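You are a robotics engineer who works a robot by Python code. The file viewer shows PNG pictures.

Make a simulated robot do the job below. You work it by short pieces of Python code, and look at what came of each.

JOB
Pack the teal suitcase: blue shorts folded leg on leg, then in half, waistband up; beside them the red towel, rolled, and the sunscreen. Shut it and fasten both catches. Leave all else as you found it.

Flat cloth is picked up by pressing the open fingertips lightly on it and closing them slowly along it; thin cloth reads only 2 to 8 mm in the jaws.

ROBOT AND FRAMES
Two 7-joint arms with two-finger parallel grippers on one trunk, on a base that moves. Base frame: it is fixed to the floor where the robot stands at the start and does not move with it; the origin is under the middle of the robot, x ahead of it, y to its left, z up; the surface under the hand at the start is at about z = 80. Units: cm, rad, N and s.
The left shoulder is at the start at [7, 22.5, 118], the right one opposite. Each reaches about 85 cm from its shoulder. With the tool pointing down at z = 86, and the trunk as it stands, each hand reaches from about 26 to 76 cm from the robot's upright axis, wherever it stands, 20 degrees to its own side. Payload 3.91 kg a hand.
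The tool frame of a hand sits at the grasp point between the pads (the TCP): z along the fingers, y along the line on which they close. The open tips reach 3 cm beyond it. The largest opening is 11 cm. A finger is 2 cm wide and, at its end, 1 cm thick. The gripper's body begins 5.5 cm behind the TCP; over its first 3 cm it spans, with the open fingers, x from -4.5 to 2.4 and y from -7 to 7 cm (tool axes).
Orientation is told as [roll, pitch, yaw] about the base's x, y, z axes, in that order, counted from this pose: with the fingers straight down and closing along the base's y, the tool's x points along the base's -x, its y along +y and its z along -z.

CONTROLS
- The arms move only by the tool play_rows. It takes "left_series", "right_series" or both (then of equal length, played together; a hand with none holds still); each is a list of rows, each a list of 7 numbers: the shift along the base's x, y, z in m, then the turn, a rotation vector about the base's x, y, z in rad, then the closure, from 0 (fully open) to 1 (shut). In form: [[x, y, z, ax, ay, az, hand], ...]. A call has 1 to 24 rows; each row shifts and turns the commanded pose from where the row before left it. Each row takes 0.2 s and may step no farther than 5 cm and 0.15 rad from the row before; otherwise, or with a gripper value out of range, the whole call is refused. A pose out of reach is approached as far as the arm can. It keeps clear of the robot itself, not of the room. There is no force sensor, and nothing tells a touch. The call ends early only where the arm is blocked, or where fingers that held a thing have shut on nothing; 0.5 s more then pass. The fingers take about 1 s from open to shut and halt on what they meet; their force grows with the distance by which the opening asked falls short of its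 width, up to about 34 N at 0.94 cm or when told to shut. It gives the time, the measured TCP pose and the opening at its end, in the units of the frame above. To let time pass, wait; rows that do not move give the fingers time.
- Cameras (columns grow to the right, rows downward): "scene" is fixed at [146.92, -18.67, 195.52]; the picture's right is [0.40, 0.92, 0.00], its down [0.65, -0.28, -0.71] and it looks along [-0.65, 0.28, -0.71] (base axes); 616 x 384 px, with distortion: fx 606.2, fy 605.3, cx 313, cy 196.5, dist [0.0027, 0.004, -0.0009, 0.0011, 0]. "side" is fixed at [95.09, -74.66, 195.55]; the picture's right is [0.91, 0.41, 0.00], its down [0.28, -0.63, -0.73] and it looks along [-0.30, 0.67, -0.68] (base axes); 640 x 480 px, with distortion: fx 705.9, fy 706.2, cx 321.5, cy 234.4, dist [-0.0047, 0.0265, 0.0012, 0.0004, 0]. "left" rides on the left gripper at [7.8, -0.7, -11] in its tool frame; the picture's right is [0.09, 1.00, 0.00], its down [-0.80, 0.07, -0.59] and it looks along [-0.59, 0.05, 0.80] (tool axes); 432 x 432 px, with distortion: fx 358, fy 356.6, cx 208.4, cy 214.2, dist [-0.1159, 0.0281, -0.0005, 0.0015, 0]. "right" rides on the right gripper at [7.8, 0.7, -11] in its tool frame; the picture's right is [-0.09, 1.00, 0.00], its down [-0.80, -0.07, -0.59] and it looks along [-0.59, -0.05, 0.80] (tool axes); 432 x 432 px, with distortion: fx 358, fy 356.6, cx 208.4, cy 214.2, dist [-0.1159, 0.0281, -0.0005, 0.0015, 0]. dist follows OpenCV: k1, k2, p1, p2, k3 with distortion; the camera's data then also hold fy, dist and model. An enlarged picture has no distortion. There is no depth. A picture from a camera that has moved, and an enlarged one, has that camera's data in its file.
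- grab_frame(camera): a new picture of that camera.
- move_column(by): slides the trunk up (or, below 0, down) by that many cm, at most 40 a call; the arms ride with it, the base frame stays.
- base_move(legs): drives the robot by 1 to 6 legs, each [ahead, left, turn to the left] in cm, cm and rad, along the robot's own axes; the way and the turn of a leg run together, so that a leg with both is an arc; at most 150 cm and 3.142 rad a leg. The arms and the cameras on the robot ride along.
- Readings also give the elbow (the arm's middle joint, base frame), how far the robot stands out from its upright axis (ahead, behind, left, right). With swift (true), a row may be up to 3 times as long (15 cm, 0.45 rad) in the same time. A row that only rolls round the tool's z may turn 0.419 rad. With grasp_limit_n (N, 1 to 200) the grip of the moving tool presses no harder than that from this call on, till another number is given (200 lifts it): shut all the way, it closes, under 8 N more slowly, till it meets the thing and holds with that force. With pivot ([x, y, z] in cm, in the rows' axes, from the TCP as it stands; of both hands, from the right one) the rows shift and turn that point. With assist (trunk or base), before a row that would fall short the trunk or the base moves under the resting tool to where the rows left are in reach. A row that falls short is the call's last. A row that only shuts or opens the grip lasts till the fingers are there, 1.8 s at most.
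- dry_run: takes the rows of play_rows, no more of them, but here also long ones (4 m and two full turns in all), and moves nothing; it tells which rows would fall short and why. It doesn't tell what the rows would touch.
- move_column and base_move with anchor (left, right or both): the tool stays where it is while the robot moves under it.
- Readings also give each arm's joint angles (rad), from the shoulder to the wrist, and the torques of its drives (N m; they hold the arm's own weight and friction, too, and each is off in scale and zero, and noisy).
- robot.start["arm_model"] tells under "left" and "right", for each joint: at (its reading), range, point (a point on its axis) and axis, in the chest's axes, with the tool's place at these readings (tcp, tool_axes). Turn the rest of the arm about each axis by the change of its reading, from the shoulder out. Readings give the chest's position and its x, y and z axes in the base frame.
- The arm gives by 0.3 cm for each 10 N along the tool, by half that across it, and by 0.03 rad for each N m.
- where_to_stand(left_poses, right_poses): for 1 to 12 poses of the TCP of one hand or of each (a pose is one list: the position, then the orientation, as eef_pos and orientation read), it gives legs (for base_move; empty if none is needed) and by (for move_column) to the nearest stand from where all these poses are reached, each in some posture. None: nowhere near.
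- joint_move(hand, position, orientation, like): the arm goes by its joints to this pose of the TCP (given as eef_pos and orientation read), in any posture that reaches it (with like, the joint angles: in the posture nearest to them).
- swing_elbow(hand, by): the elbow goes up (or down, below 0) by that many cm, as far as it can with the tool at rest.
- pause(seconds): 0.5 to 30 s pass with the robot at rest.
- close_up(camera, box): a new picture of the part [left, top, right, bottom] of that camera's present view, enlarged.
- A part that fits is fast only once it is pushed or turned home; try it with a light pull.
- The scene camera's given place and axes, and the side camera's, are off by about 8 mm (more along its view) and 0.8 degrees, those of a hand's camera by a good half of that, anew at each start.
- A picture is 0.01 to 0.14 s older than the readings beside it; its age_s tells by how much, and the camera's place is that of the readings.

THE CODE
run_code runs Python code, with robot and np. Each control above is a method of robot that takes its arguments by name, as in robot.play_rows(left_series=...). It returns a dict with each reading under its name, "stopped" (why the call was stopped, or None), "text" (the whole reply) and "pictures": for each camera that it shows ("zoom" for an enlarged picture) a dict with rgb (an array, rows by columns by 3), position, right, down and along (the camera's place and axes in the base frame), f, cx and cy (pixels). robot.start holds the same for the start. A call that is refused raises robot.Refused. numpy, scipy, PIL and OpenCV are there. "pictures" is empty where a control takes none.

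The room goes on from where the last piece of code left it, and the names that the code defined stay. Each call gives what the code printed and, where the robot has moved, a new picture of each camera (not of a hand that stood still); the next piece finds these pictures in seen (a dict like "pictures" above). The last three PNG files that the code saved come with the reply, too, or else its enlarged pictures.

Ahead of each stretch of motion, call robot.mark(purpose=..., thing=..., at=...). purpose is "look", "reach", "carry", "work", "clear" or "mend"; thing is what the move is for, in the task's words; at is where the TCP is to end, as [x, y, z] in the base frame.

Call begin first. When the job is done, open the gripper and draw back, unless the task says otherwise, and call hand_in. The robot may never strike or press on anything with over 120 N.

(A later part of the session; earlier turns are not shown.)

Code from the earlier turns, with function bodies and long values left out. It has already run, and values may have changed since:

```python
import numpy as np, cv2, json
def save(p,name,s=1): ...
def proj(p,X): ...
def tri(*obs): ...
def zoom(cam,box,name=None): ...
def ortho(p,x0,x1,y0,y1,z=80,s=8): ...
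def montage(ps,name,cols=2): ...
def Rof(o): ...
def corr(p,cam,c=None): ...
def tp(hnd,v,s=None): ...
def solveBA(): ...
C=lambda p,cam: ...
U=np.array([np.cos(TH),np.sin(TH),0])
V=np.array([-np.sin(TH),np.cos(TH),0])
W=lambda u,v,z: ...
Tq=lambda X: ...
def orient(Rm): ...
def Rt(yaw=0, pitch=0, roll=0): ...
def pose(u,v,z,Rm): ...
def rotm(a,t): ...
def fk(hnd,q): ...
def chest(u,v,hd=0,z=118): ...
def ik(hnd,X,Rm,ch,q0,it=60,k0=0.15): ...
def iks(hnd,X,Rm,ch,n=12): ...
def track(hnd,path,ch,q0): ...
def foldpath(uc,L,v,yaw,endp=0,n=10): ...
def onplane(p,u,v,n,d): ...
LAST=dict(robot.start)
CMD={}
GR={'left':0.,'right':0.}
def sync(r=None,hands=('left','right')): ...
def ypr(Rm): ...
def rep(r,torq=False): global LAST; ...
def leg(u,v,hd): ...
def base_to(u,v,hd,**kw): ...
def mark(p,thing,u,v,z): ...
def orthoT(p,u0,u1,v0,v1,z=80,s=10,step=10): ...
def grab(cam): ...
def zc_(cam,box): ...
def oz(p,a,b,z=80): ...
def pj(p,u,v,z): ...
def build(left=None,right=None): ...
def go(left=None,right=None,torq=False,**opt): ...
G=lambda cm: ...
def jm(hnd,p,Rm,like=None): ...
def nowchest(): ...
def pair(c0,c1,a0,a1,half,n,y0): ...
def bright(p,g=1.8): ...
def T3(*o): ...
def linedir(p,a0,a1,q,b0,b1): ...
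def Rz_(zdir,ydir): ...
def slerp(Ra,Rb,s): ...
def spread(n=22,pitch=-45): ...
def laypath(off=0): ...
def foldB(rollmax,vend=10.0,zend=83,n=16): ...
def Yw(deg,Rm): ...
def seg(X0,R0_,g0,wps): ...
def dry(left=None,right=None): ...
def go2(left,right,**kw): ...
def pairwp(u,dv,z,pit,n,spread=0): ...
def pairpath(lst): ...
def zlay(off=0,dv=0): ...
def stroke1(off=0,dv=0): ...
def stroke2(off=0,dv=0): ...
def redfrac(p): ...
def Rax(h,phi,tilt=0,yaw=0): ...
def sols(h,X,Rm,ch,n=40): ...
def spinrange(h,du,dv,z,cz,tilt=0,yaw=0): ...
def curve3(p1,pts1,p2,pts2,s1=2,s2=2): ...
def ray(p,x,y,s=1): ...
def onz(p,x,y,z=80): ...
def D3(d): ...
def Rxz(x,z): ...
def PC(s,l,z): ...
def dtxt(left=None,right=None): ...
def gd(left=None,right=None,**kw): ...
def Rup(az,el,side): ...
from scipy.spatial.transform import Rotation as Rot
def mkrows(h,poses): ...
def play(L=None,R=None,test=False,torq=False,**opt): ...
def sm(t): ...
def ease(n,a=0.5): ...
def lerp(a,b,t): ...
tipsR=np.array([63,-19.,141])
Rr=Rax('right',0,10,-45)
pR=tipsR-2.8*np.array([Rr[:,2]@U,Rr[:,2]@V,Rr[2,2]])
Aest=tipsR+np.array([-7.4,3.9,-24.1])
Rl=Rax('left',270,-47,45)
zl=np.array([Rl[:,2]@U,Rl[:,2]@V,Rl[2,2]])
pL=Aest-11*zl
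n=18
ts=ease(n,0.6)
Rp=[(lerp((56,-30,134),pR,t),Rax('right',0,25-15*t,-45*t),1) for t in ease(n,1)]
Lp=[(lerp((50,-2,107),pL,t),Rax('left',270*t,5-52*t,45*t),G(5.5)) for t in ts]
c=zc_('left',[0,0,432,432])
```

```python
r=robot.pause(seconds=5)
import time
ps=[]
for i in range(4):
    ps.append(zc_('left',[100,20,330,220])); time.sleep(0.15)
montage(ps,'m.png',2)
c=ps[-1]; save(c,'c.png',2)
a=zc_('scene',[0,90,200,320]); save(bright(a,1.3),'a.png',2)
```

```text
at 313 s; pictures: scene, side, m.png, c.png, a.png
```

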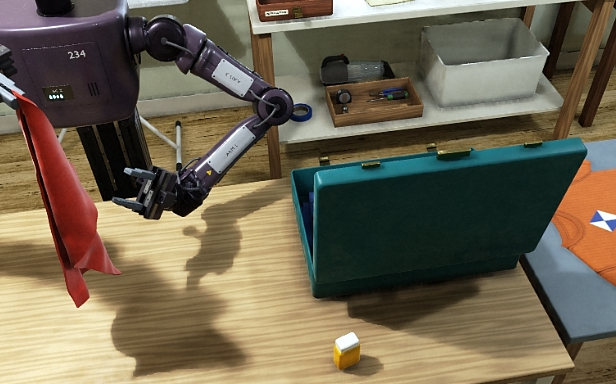

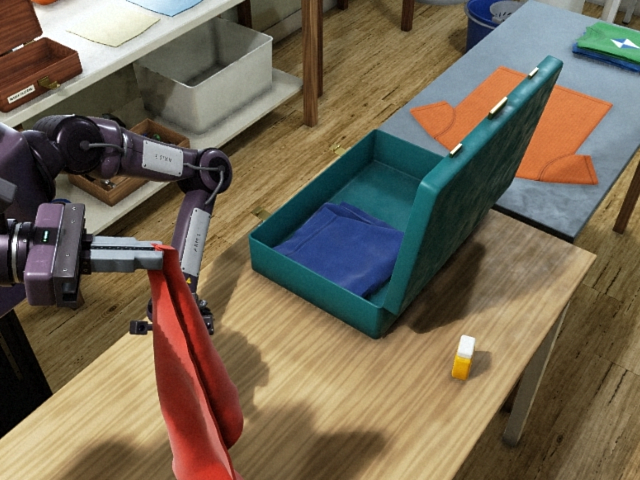

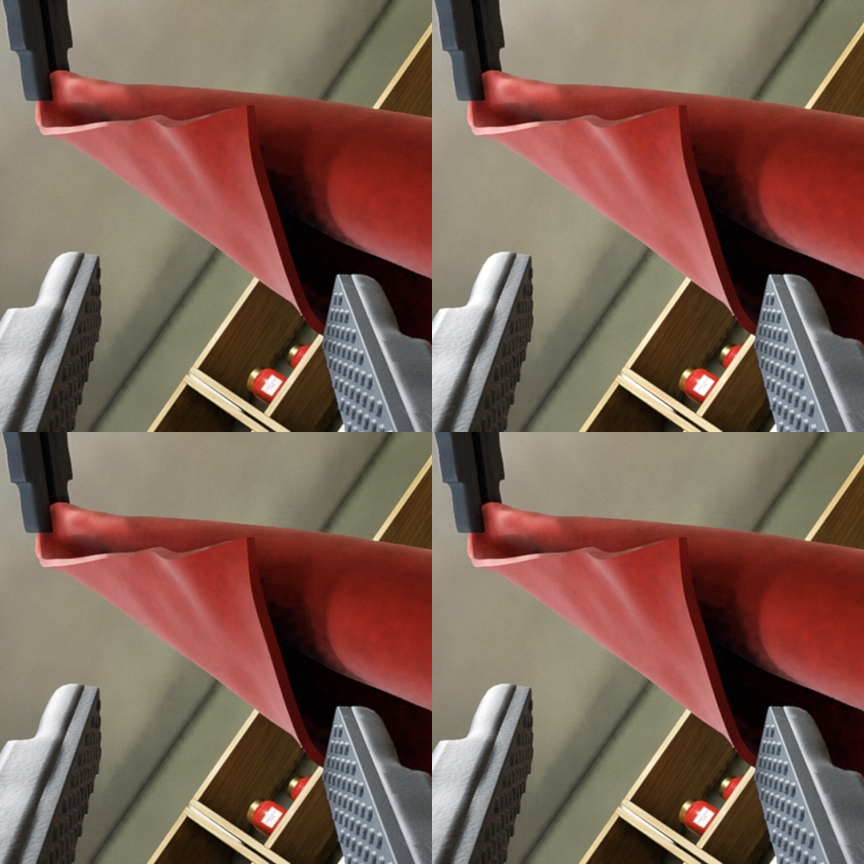

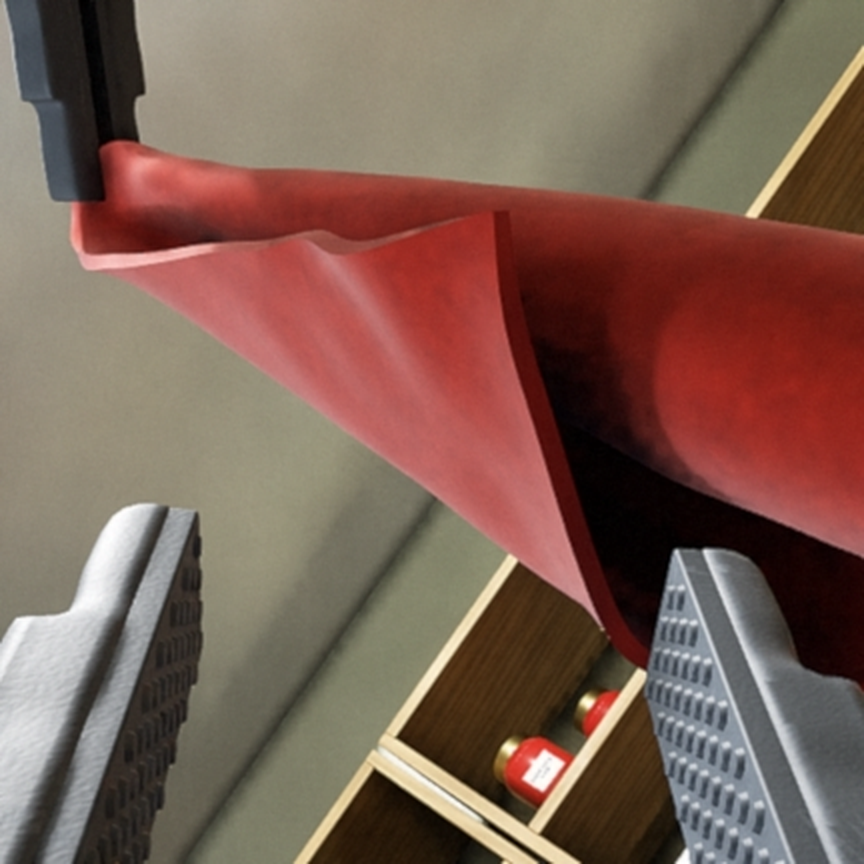

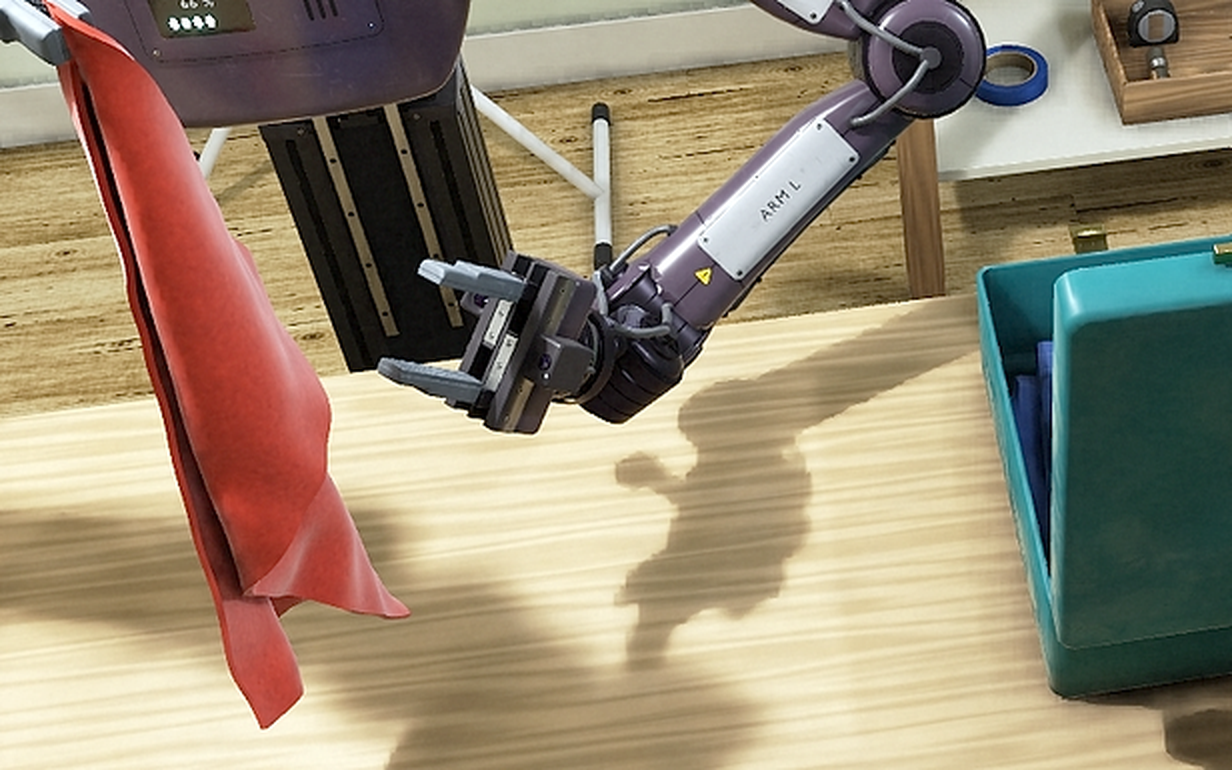

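```python
def tcp(h): return Tq(np.array(LAST[h+'_eef_pos'],float))
def q3(Rm,i): return np.array([Rm[:,i]@U,Rm[:,i]@V,Rm[2,i]])
def onsph(p,x,y,cen,rad,s=2):
    o,d=ray(p,x,y,s); o=Tq(o); d=np.array([d@U,d@V,d[2]]); bq=(o-cen)@d; disc=bq*bq-((o-cen)@(o-cen)-rad*rad)
    return o+d*(-bq-np.sqrt(disc))
tips=tcp('right')+2.8*q3(CMD['right'][1],2)
A=onsph(c,502,211,tips,25.5); print('tips',tips,'A',A, 'if 24.5',onsph(c,502,211,tips,24.5))
pts=[A]; l=0
for x,y in [(508,285),(545,410),(585,540),(615,630)]:
    li=l+2
    for k in range(30):
        p=onsph(c,x,y,tips,np.hypot(25.5,li)); li=0.5*li+0.5*(l+np.linalg.norm(p-pts[-1]))
    l=li; pts.append(p); print(round(l,1),p)
Rl=CMD['left'][1]; Mq=np.stack([q3(Rl,i) for i in range(3)],1)
for p in pts: print('tool',np.round((p-tcp('left'))@Mq,2))
e=(tips-A)/np.linalg.norm(tips-A); print('edge dir tool',e@Mq)
# main body's ridge: silhouettes
for x,y in [(640,197),(860,232),(700,490),(860,560)]:
    print([np.round((onsph(c,x,y,tips,rr)-tcp('left'))@Mq,1) for rr in (26,30)])
```

```text
tips [ 62.77 -19.07 140.93] A [ 54.65 -17.91 116.79] if 24.5 [ 55.43 -18.34 117.57]
1.2 [ 55.52 -17.17 116.53]
3.5 [ 57.51 -16.18 115.91]
6.2 [ 59.87 -15.03 115.16]
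8.4 [ 61.75 -14.17 114.57]
tool [ 2.68  1.08 11.87]
tool [ 1.54  1.32 11.75]
tool [-0.56  2.26 11.77]
tool [-3.05  3.4  11.81]
tool [-4.98  4.33 11.87]
edge dir tool [-0.19 -0.46  0.87]
[array([ 2.9,  3.5, 12.8]), array([3.9, 2.6, 7.7])]
[array([ 1.7,  9. , 17.3]), array([3.2, 6.4, 9.9])]
[array([-2.7,  6. , 14. ]), array([-0.3,  4.4,  8.1])]
code126:5: RuntimeWarning: invalid value encountered in sqrt
  return o+d*(-bq-np.sqrt(disc))
[array([nan, nan, nan]), array([-2.5,  8.3, 10.7])]
at 313 s; pictures: none, as the robot has not moved
```

```python
e=(tips-A)/np.linalg.norm(tips-A); lv=pts[3]-A; lv-=(lv@e)*e; lv/=np.linalg.norm(lv); nin=np.cross(lv,e)
print(e,lv,nin)
def gpose(A,e,lv,nin,m,d,gap,off=1.4,n=1.2):
    zt=e*np.cos(np.radians(m))+nin*np.sin(np.radians(m)); yt=nin*np.cos(np.radians(m))-e*np.sin(np.radians(m))
    F=A+off*lv+d*e+n*nin
    return F-3*zt-gap/2*yt, Rxz(-D3(lv),D3(zt))
p1,Rg=gpose(A,e,lv,nin,23,-2.5,5.5,n=0.8); p2,_=gpose(A,e,lv,nin,23,4,5.5)
print(p1,p2,np.degrees(Rot.from_matrix(Rg@CMD['left'][1].T).magnitude()))
print(dtxt(left=[(p1,Rg,G(5.5),5),(p2,Rg,G(5.5),4)]))
```

```text
[ 0.32 -0.05  0.95] [ 0.85  0.47 -0.26] [ 0.43 -0.88 -0.19]
[ 53.26 -14.5  113.  ] [ 55.5  -15.15 119.08] 22.977771973326682
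every row is in reach
at 313 s; pictures: scene, side
```

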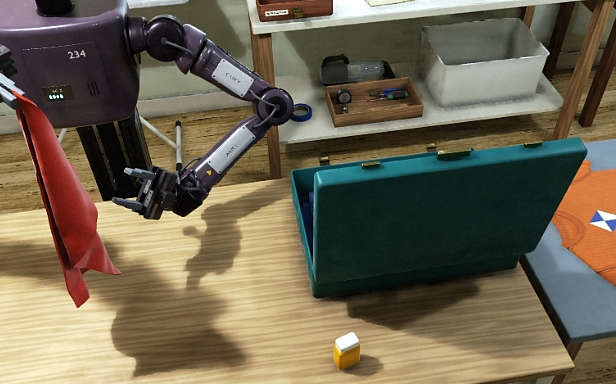

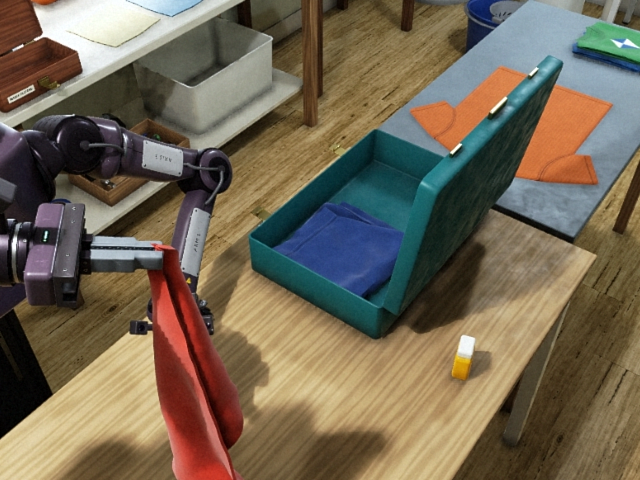

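```python
mark('reach','red towel',*p2)
gd(left=[(p1,Rg,G(5.5),5)])
c2=zc_('left',[100,40,330,270]); save(c2,'c.png',2)
```

```text
L uvz [ 53.21 -14.5  113.06] ypr [ -17.8  -27.4 -154.2] gap 5.52 err [-0.05 -0.    0.06] q [ 0.44  0.73 -1.31  1.93  1.13  0.61  2.83] elb [ 26.  19. 102.]
R uvz [ 60.79 -21.06 141.44] ypr [-100.2  -44.2   75.8] gap 0.43 err [-0.26 -0.11 -0.05] q [ 2.15  0.83 -1.4   1.98 -0.74 -0.14 -0.93] elb [ 35. -65. 136.]
t 314.9 base [  8.91 -22.05] 1.0 chest z 123.63
at 315 s; pictures: scene, left, side, c.png
```

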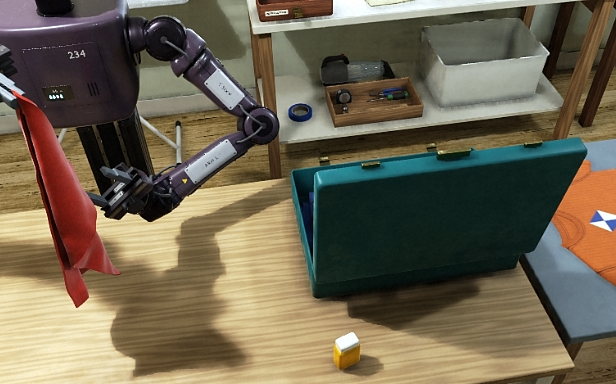

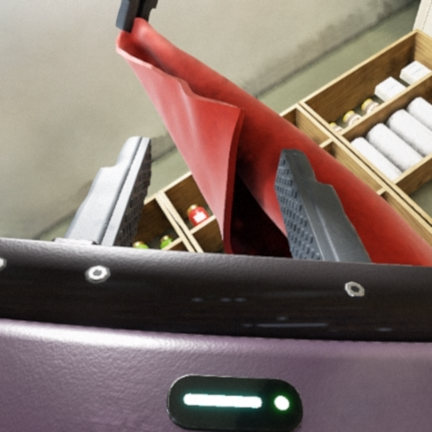

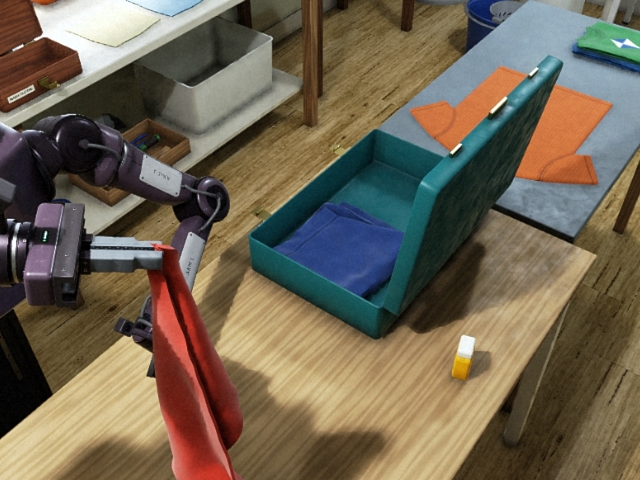

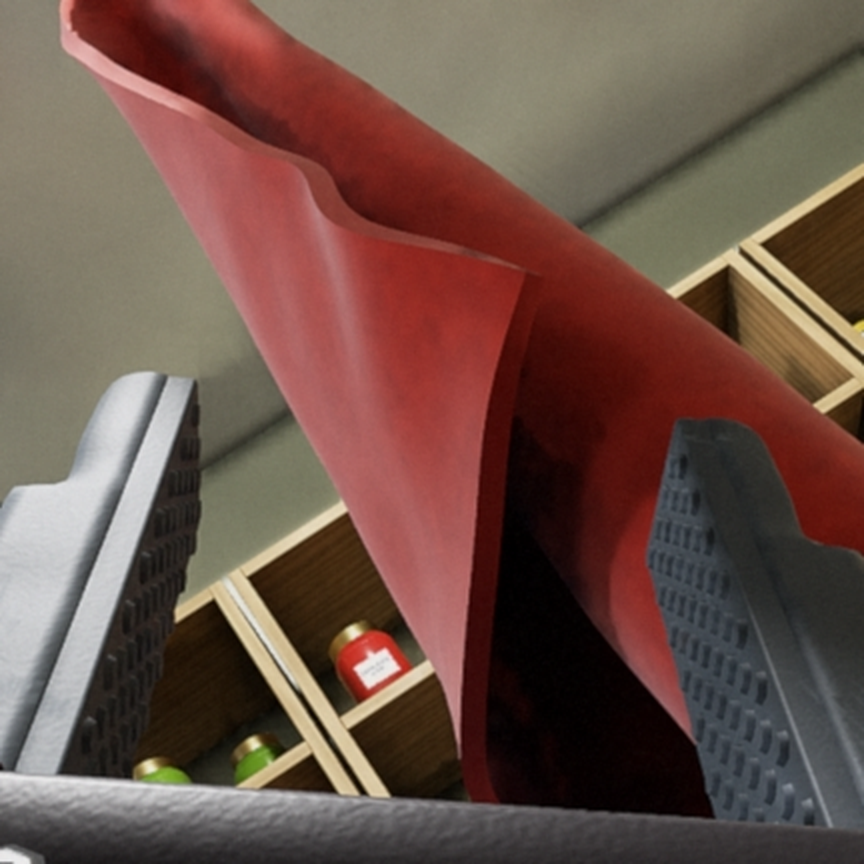

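```python
A2,res=T3((c,502,211,2),(c2,533,273,2)); print(A2,res,A,onsph(c2,533,273,tips,25.5))
K2,res=T3((c,318,236,2),(c2,312,170,2)); print(K2,res,(K2-A2)/np.linalg.norm(K2-A2),np.linalg.norm(K2-A2))
Mq=np.stack([q3(CMD['left'][1],i) for i in range(3)],1)
print('A tool',(A2-tcp('left'))@Mq)
```

```text
[ 57.36 -19.45 119.47] [0.04, 0.04] [ 54.65 -17.91 116.79] [ 54.25 -18.21 116.92]
[ 59.16 -18.49 125.8 ] [0.05, 0.05] [0.27 0.15 0.95] 6.661552212166172
A tool [0.47 1.59 8.95]
at 315 s; pictures: none, as the robot has not moved
```

```python
A=onsph(c2,533,273,tips,25.3)
p2,_=gpose(A,e,lv,nin,23,3.8,5.5,n=1.0); p15,_=gpose(A,e,lv,nin,23,0.5,5.5,n=0.9)
gd(left=[(p15,Rg,G(5.5),2),(p2,Rg,G(5.5),3)])
c3=zc_('left',[100,60,330,290]); save(c3,'c.png',2)
```

```text
L uvz [ 55.06 -15.34 119.24] ypr [ -17.9  -27.5 -154.2] gap 5.52 err [-0.06  0.    0.04] q [ 0.55  0.75 -1.27  2.02  1.03  0.45  2.79] elb [ 28.  20. 104.]
R uvz [ 60.81 -21.07 141.43] ypr [-100.1  -44.1   75.8] gap 0.43 err [-0.24 -0.12 -0.06] q [ 2.15  0.83 -1.4   1.99 -0.74 -0.14 -0.93] elb [ 35. -65. 136.]
t 316.4 base [  8.91 -22.05] 1.0 chest z 123.63
at 316 s; pictures: scene, left, side, c.png
```

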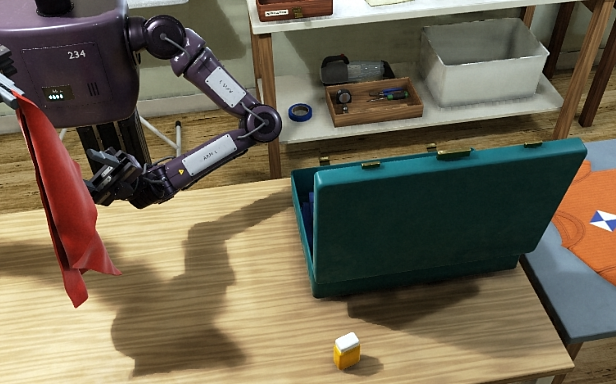

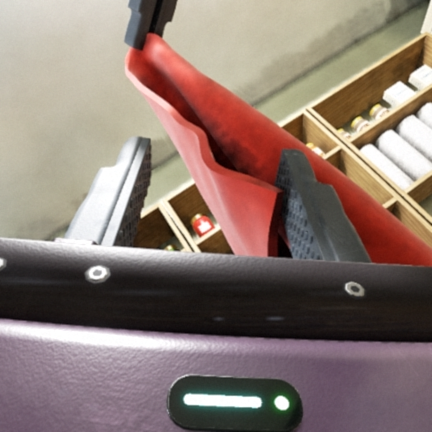

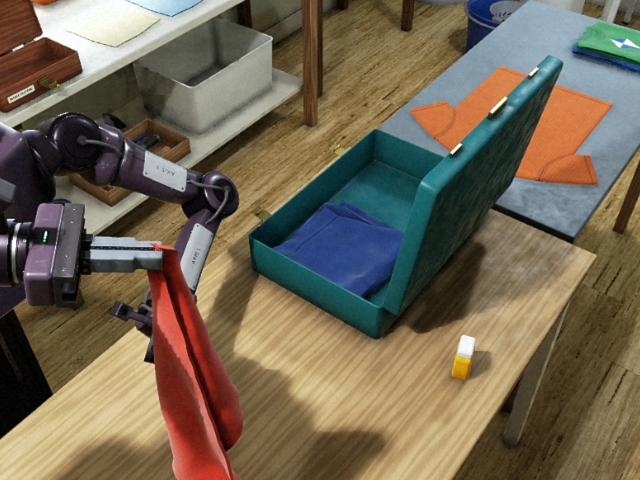

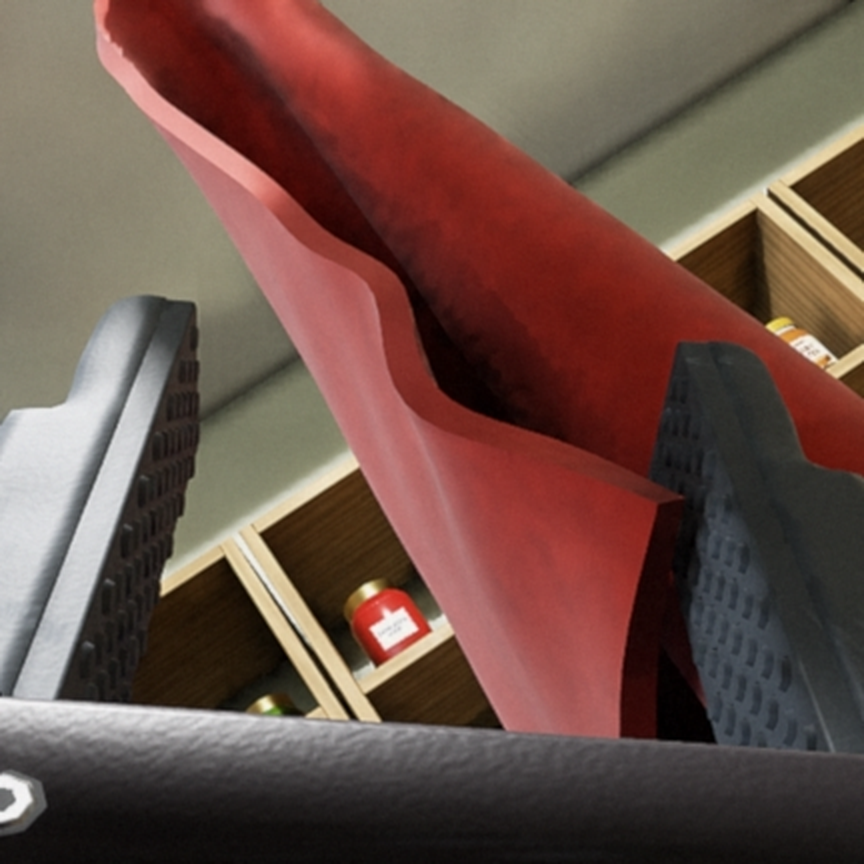

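```python
def toolray(h,p,x,y,s=2):
    Rm=CMD[h][1]; o,d=ray(p,x,y,s); return (o-np.array(LAST[h+'_eef_pos']))@Rm, d@Rm
o,d=toolray('left',c3,671,499)
for yy in (1.5,2,2.3,2.6): print(np.round(o+d*(yy-o[1])/d[1],2))
for pr in [((c2,533,273,2),(c3,671,499,2)),((c,502,211,2),(c3,671,499,2)),((c,502,211,2),(c2,533,273,2),(c3,671,499,2))]:
    X,res=T3(*pr); print(X,res,np.round((X-tcp('left'))@Mq,2),np.linalg.norm(X-tips))
X,res=T3((c,318,236,2),(c2,312,170,2),(c3,385,275,2)); print('kink',X,res,np.round((X-tcp('left'))@Mq,2))
for x,y in [(680,343),(650,475)]:
    o,d=toolray('left',c3,x,y); print('fingertip corner',np.round(o+d*(2.76-o[1])/d[1],2))
```

```text
[ 2.45  1.5  -2.89]
[ 1.38  2.   -1.16]
[ 0.73  2.3  -0.11]
[0.08 2.6  0.93]
[ 56.07 -18.37 118.46] [0.58, 0.58] [0.36 3.1  1.01] 23.462879269953447
[ 56.1  -18.25 118.4 ] [0.49, 0.49] [0.26 3.06 0.94] 23.511354761681503
[ 56.16 -18.52 118.45] [0.28, 0.45, 0.71] [0.34 3.26 1.11] 23.44173921927232
kink [ 58.31 -17.94 124.92] [0.25, 0.26, 0.48] [-0.05 -0.13  7.04]
fingertip corner [1.13 2.76 2.59]
fingertip corner [-0.64  2.76  2.61]
at 316 s; pictures: none, as the robot has not moved
```

```python
zt=q3(Rg,2); yt=q3(Rg,1)
p3=p2+1.7*zt+0.7*lv+0.1*yt
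mark('work','red towel',*p3)
gd(left=[(p3,Rg,G(5.5),2),(p3+1.0*yt,Rg,G(0.8),6),(None,None,1.0,2)])
c4=zc_('left',[100,60,330,290]); save(c4,'c.png',2)
a=zc_('scene',[0,90,200,320]); save(bright(a,1.3),'a.png',2)
```

```text
L uvz [ 56.74 -16.48 119.77] ypr [ -17.7  -27.6 -154.2] gap 0.34 err [-0.05  0.07 -0.01] q [ 0.6   0.7  -1.27  1.97  1.02  0.42  2.81] elb [ 29.  18. 104.]
R uvz [ 60.81 -21.07 141.43] ypr [-100.2  -44.2   75.8] gap 0.43 err [-0.24 -0.12 -0.06] q [ 2.15  0.83 -1.4   1.99 -0.74 -0.14 -0.93] elb [ 35. -65. 136.]
t 320.2 base [  8.91 -22.05] 1.0 chest z 123.67
at 321 s; pictures: scene, left, side, c.png, a.png
```

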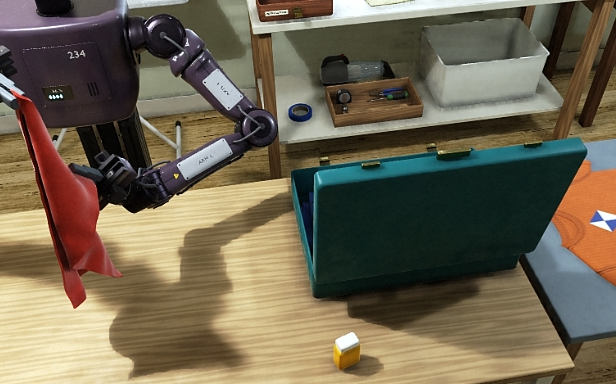

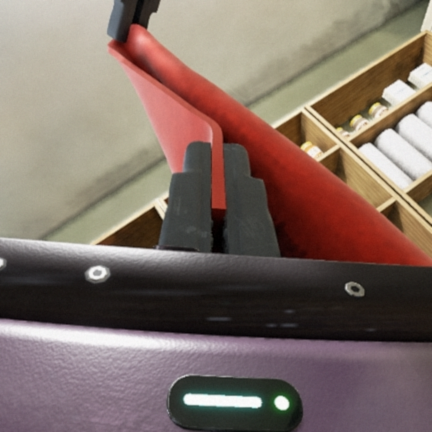

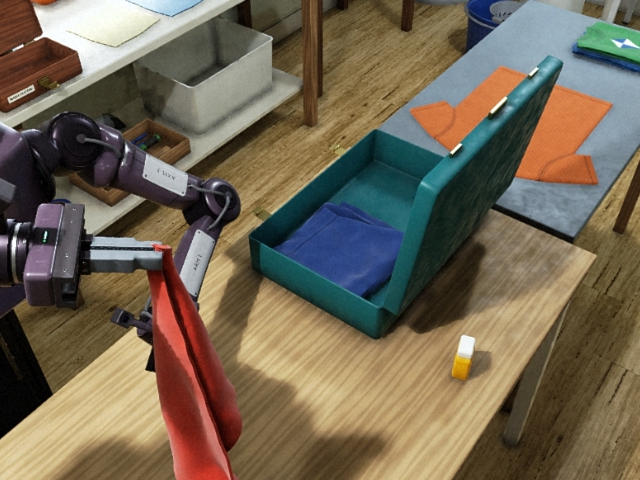

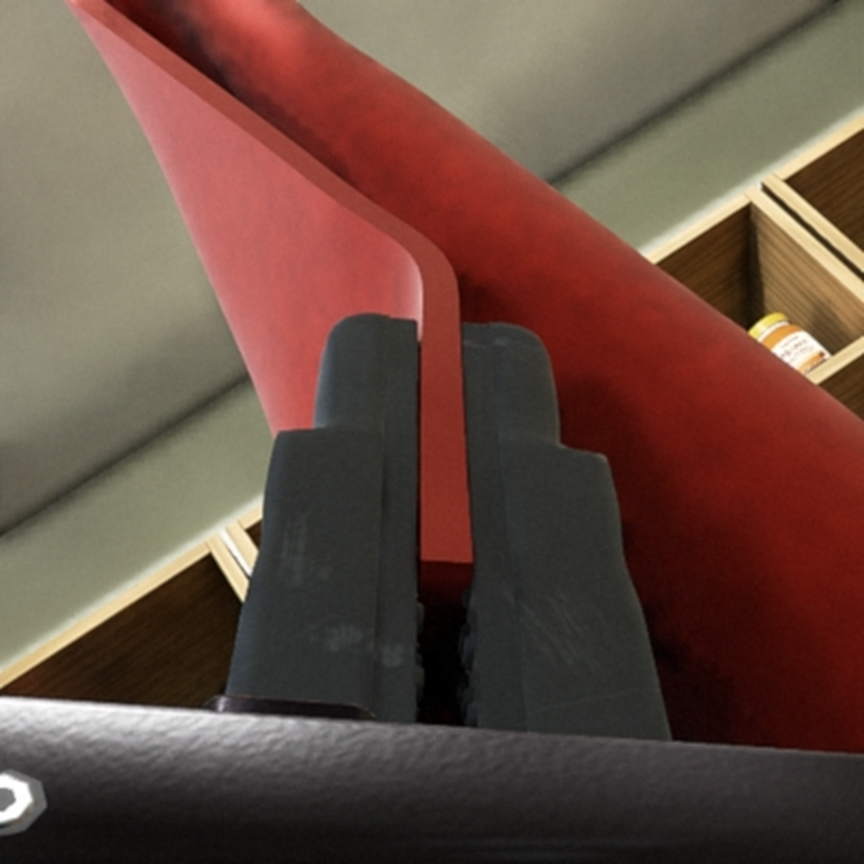

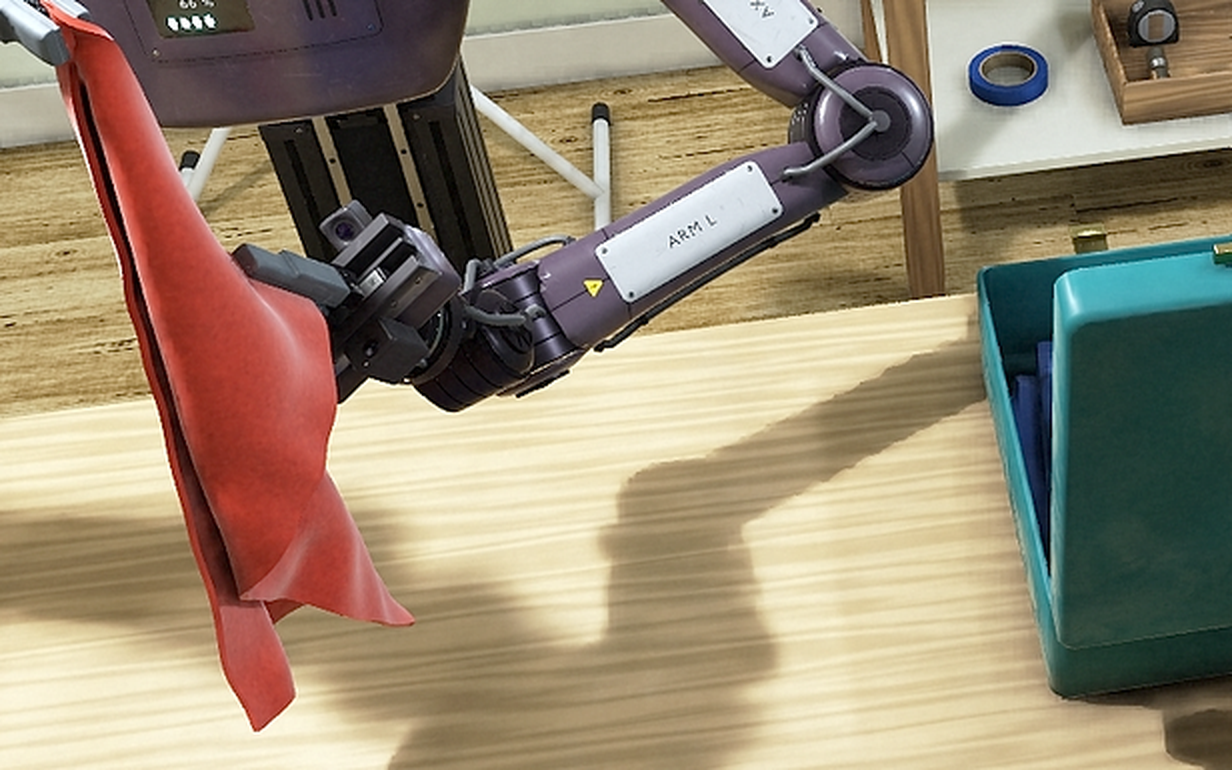

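```python
from scipy.spatial.transform import Slerp
from scipy.interpolate import PchipInterpolator
def rspline(Rs,tk,ts):
    return [Slerp(tk,Rot.from_matrix(np.array(Rs)))(t).as_matrix() for t in ts]
def pspline(Ps,tk,ts): return PchipInterpolator(tk,np.array(Ps,float),axis=0)(ts)
RL0=CMD['left'][1]; RR0=CMD['right'][1]
tl0=Tq(CMD['left'][0])+3*q3(RL0,2); tr0=Tq(CMD['right'][0])+3*q3(RR0,2)
print(tl0,tr0,np.linalg.norm(tr0-tl0))
def swap_path(RL1,RL2,n=22,top=(59,-19,139)):
    ts=ease(n,0.7); tk=[0,0.5,1]
    RLs=rspline([RL0,RL1,RL2],tk,ts); RRs=rspline([RR0,Rax('right',0,0,-10),Rax('right',0,-5,-15)],tk,ts)
    d0=(tr0-tl0); L0=np.linalg.norm(d0); d0/=L0; d2=np.array([-0.2,-0.3,-0.93])
    ds=pspline([d0,[0.17,-0.72,0.67],[0,-1,0],[-0.15,-0.78,-0.6],d2],[0,.25,.5,.75,1],ts); ds/=np.linalg.norm(ds,axis=1)[:,None]
    Ls=np.interp(ts,[0,0.1,0.5,1],[L0,18.5,18.8,18.0])
    mid=pspline([(tl0+tr0)/2,(58,-22,131),np.array(top)+9*d2],tk,ts)
    Lp=[(m-d*l/2-3*q3(R_,2),R_,1) for m,d,l,R_ in zip(mid,ds,Ls,RLs)]
    Rp=[(m+d*l/2-3*q3(R_,2),R_,1) for m,d,l,R_ in zip(mid,ds,Ls,RRs)]
    return Lp,Rp
for ph1,ph2,ti,yw in [(300,285,35,10),(295,275,40,0),(290,265,40,0),(285,255,35,0)]:
    Lp,Rp=swap_path(Rax('left',ph1,0,5),Rax('left',ph2,ti,yw)); print(ph1,ph2,ti,yw); play(Lp,Rp,test=True)
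```

```text
[ 58.18 -17.71 122.18] [ 63.14 -18.86 140.97] 19.46781887150136
300 285 35 10
left 22 rows; max step 2.1 cm 0.149 rad
right 22 rows; max step 2.1 cm 0.078 rad
left hand would fall short: row 10, 11, 12, 13, 14, 15, 17, 19 (row 10: joint 5, 7 at its end (1 is at the shoulder); short by 2.2 cm and 0.157 rad; another posture of the arm reaches the last pose; with assist the robot looks for a place from which the rows are in reach)
295 275 40 0
left 22 rows; max step 2.1 cm 0.146 rad
right 22 rows; max step 2.1 cm 0.078 rad
left hand would fall short: row 10, 11 (row 10: joint 5, 7 at its end (1 is at the shoulder); short by 0.8 cm and 0.052 rad; another posture of the arm reaches the last pose; with assist the robot looks for a place from which the rows are in reach)
290 265 40 0
left 22 rows; max step 2.1 cm 0.143 rad
right 22 rows; max step 2.1 cm 0.078 rad
every row is in reach
285 255 35 0
left 22 rows; max step 2.1 cm 0.141 rad
right 22 rows; max step 2.1 cm 0.078 rad
every row is in reach
at 323 s; pictures: scene, side
```

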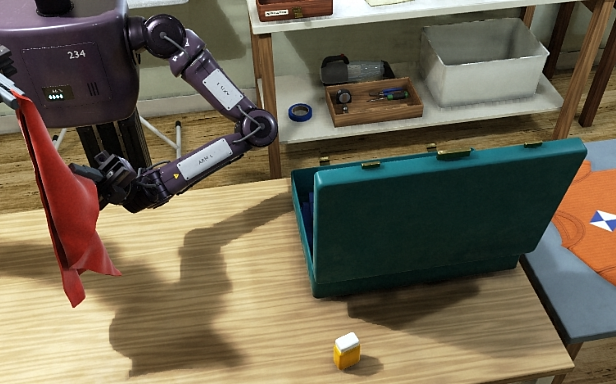

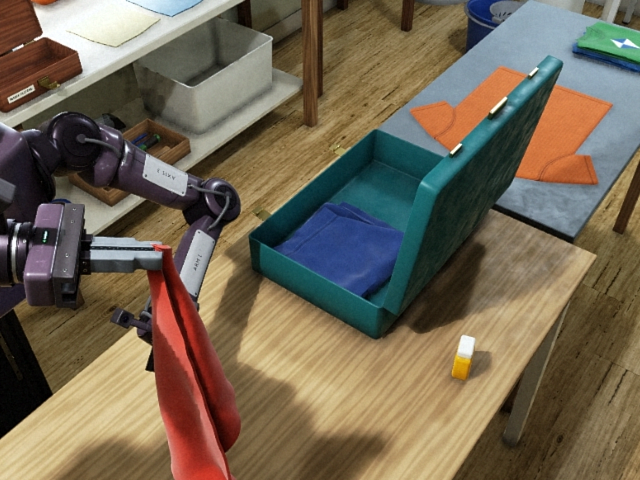

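```python
Lp,Rp=swap_path(Rax('left',288,0,5),Rax('left',265,40,0))
mark('work','red towel',*Lp[-1][0])
r=play(Lp,Rp)
a=zc_('scene',[0,60,230,330]); save(bright(a,1.3),'a.png',2)
```

```text
left 22 rows; max step 2.1 cm 0.142 rad
right 22 rows; max step 2.1 cm 0.078 rad
L uvz [ 59.   -16.83 140.9 ] ypr [ -4.5   0.4 -49.6] gap 0.34 err [-0.   -0.14 -0.05] q [ 2.26  0.52 -1.46  1.16 -1.46  1.    2.56] elb [ 36.  14. 141.]
R uvz [ 54.43 -27.47 122.12] ypr [-88.5 -15.   95.7] gap 0.43 err [-0.19 -0.17  0.14] q [ 1.5   1.32 -1.63  2.23  0.16  0.39 -1.64] elb [ 26. -73. 123.]
t 327.4 base [  8.91 -22.05] 1.0 chest z 123.63
at 328 s; pictures: scene, right, left, side, a.png
```

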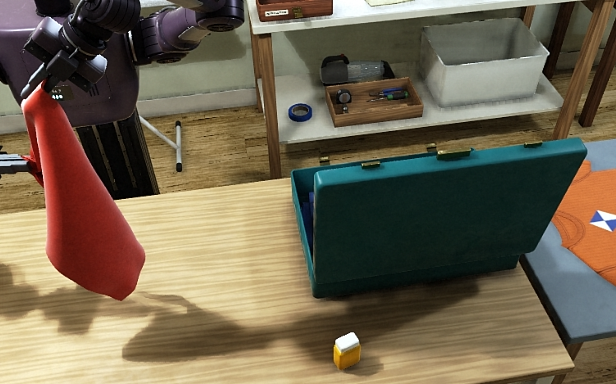

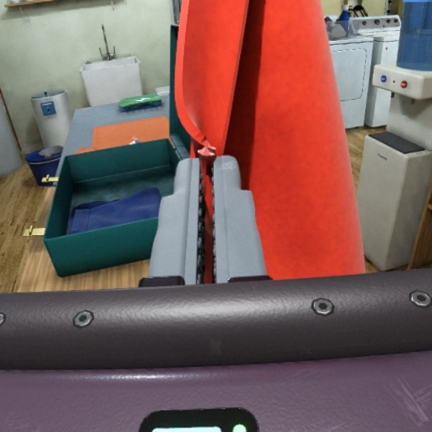

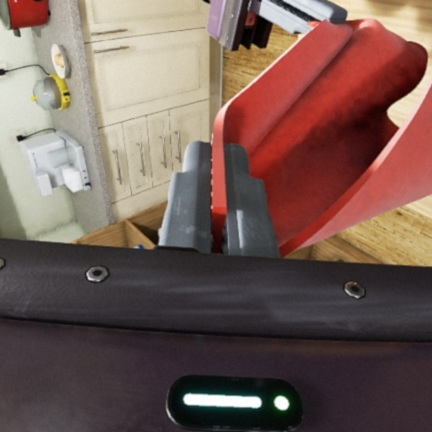

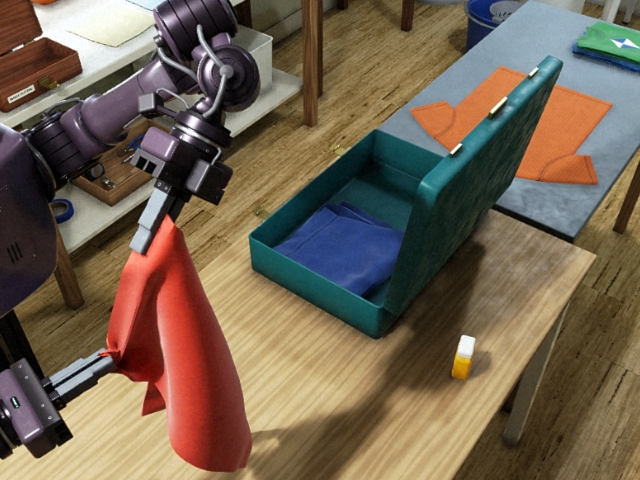

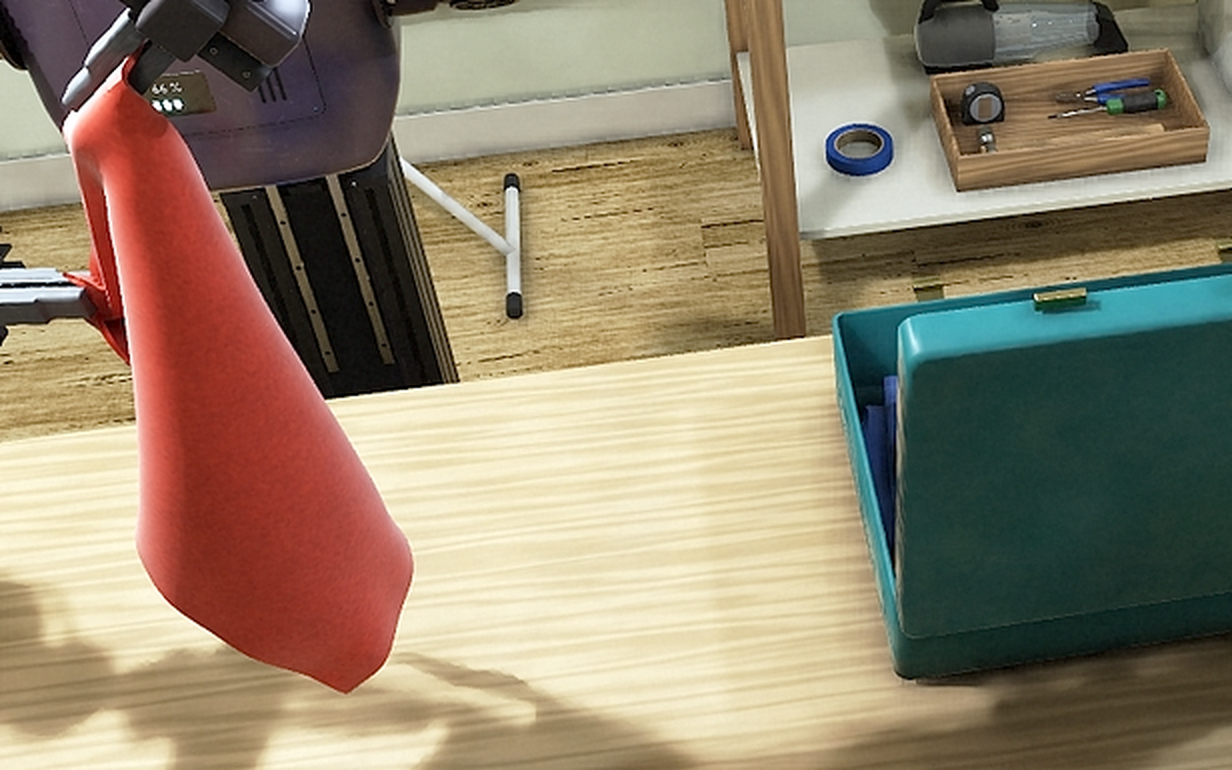

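```python
p0=Tq(CMD['right'][0]); Rend=Rax('right',270,-47,-25); pend=np.array([54,-23,117.])-14*q3(Rend,2)
Rp=[(p0+np.array([0,-0.1,0])*k,CMD['right'][1],G(3)) for k in (1,2,3)]
ts=ease(17,0.6); P=pspline([Rp[-1][0],(52,-34,118),pend],[0,0.3,1],ts)
for t,p in zip(ts,P):
    t2=max(0,(t-0.08)/0.92); Rp.append((p,Rax('right',270*t2,-5-42*t2,-15-10*t2),G(5.5)))
print(pend); mark('reach','red towel',*pend)
r=play(None,Rp,swift=True)
c=zc_('right',[0,0,432,432]); save(c,'c.png',2)
```

```text
[ 49.96 -31.65 106.76]
right 20 rows; max step 1.7 cm 0.390 rad
L uvz [ 59.   -16.63 141.  ] ypr [ -4.8  -0.1 -50. ] gap 0.31 err [-0.01  0.06  0.05] q [ 2.25  0.53 -1.45  1.17 -1.45  0.99  2.56] elb [ 36.  14. 141.]
R uvz [ 49.7  -31.75 106.68] ypr [ 18.8 -16.6 139.7] gap 5.52 err [-0.26 -0.1  -0.08] q [ 0.45  0.9  -1.43  1.83  1.16  0.88  2.82] elb [ 26. -67. 106.]
t 332.7 base [  8.91 -22.05] 1.0 chest z 123.59
at 333 s; pictures: scene, right, side, c.png
```

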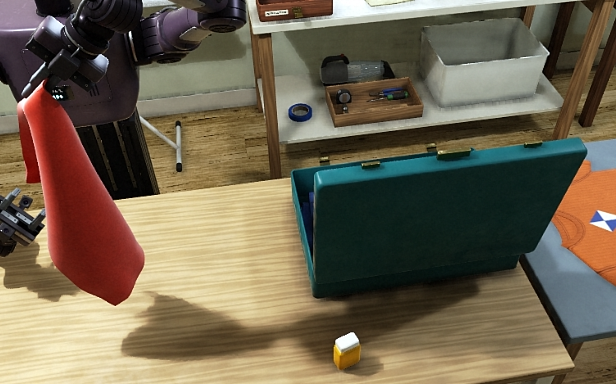

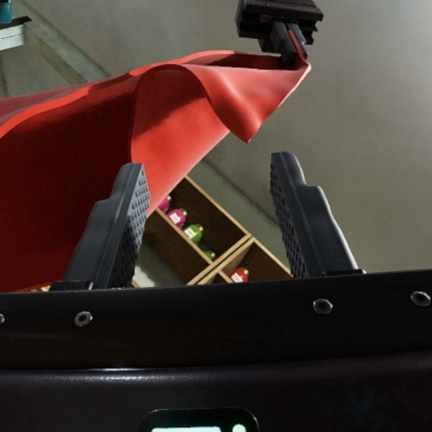

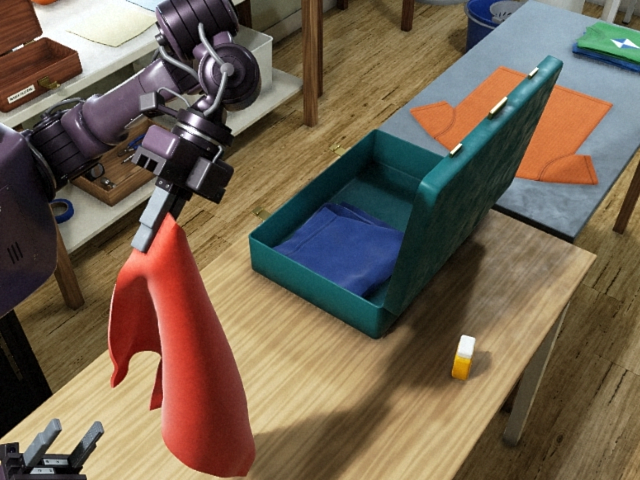

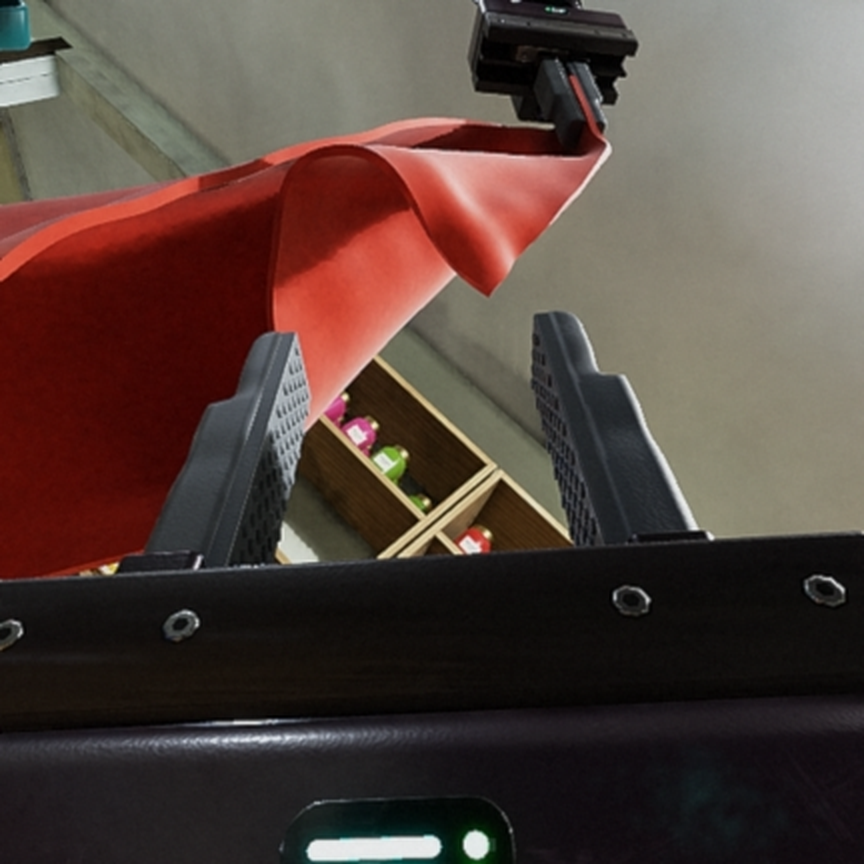

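```python
r=robot.pause(seconds=3)
b=zc_('side',[70,280,220,420]); save(bright(b,1.3),'b.png',2)
c=zc_('right',[110,10,330,210]); save(bright(c,1.3),'c.png',2)
a=zc_('scene',[0,100,110,200]); 
d=zc_('left',[180,0,432,220]); save(bright(d,1.3),'d.png',2)
```

```text
at 337 s; pictures: scene, side, b.png, c.png, d.png
```

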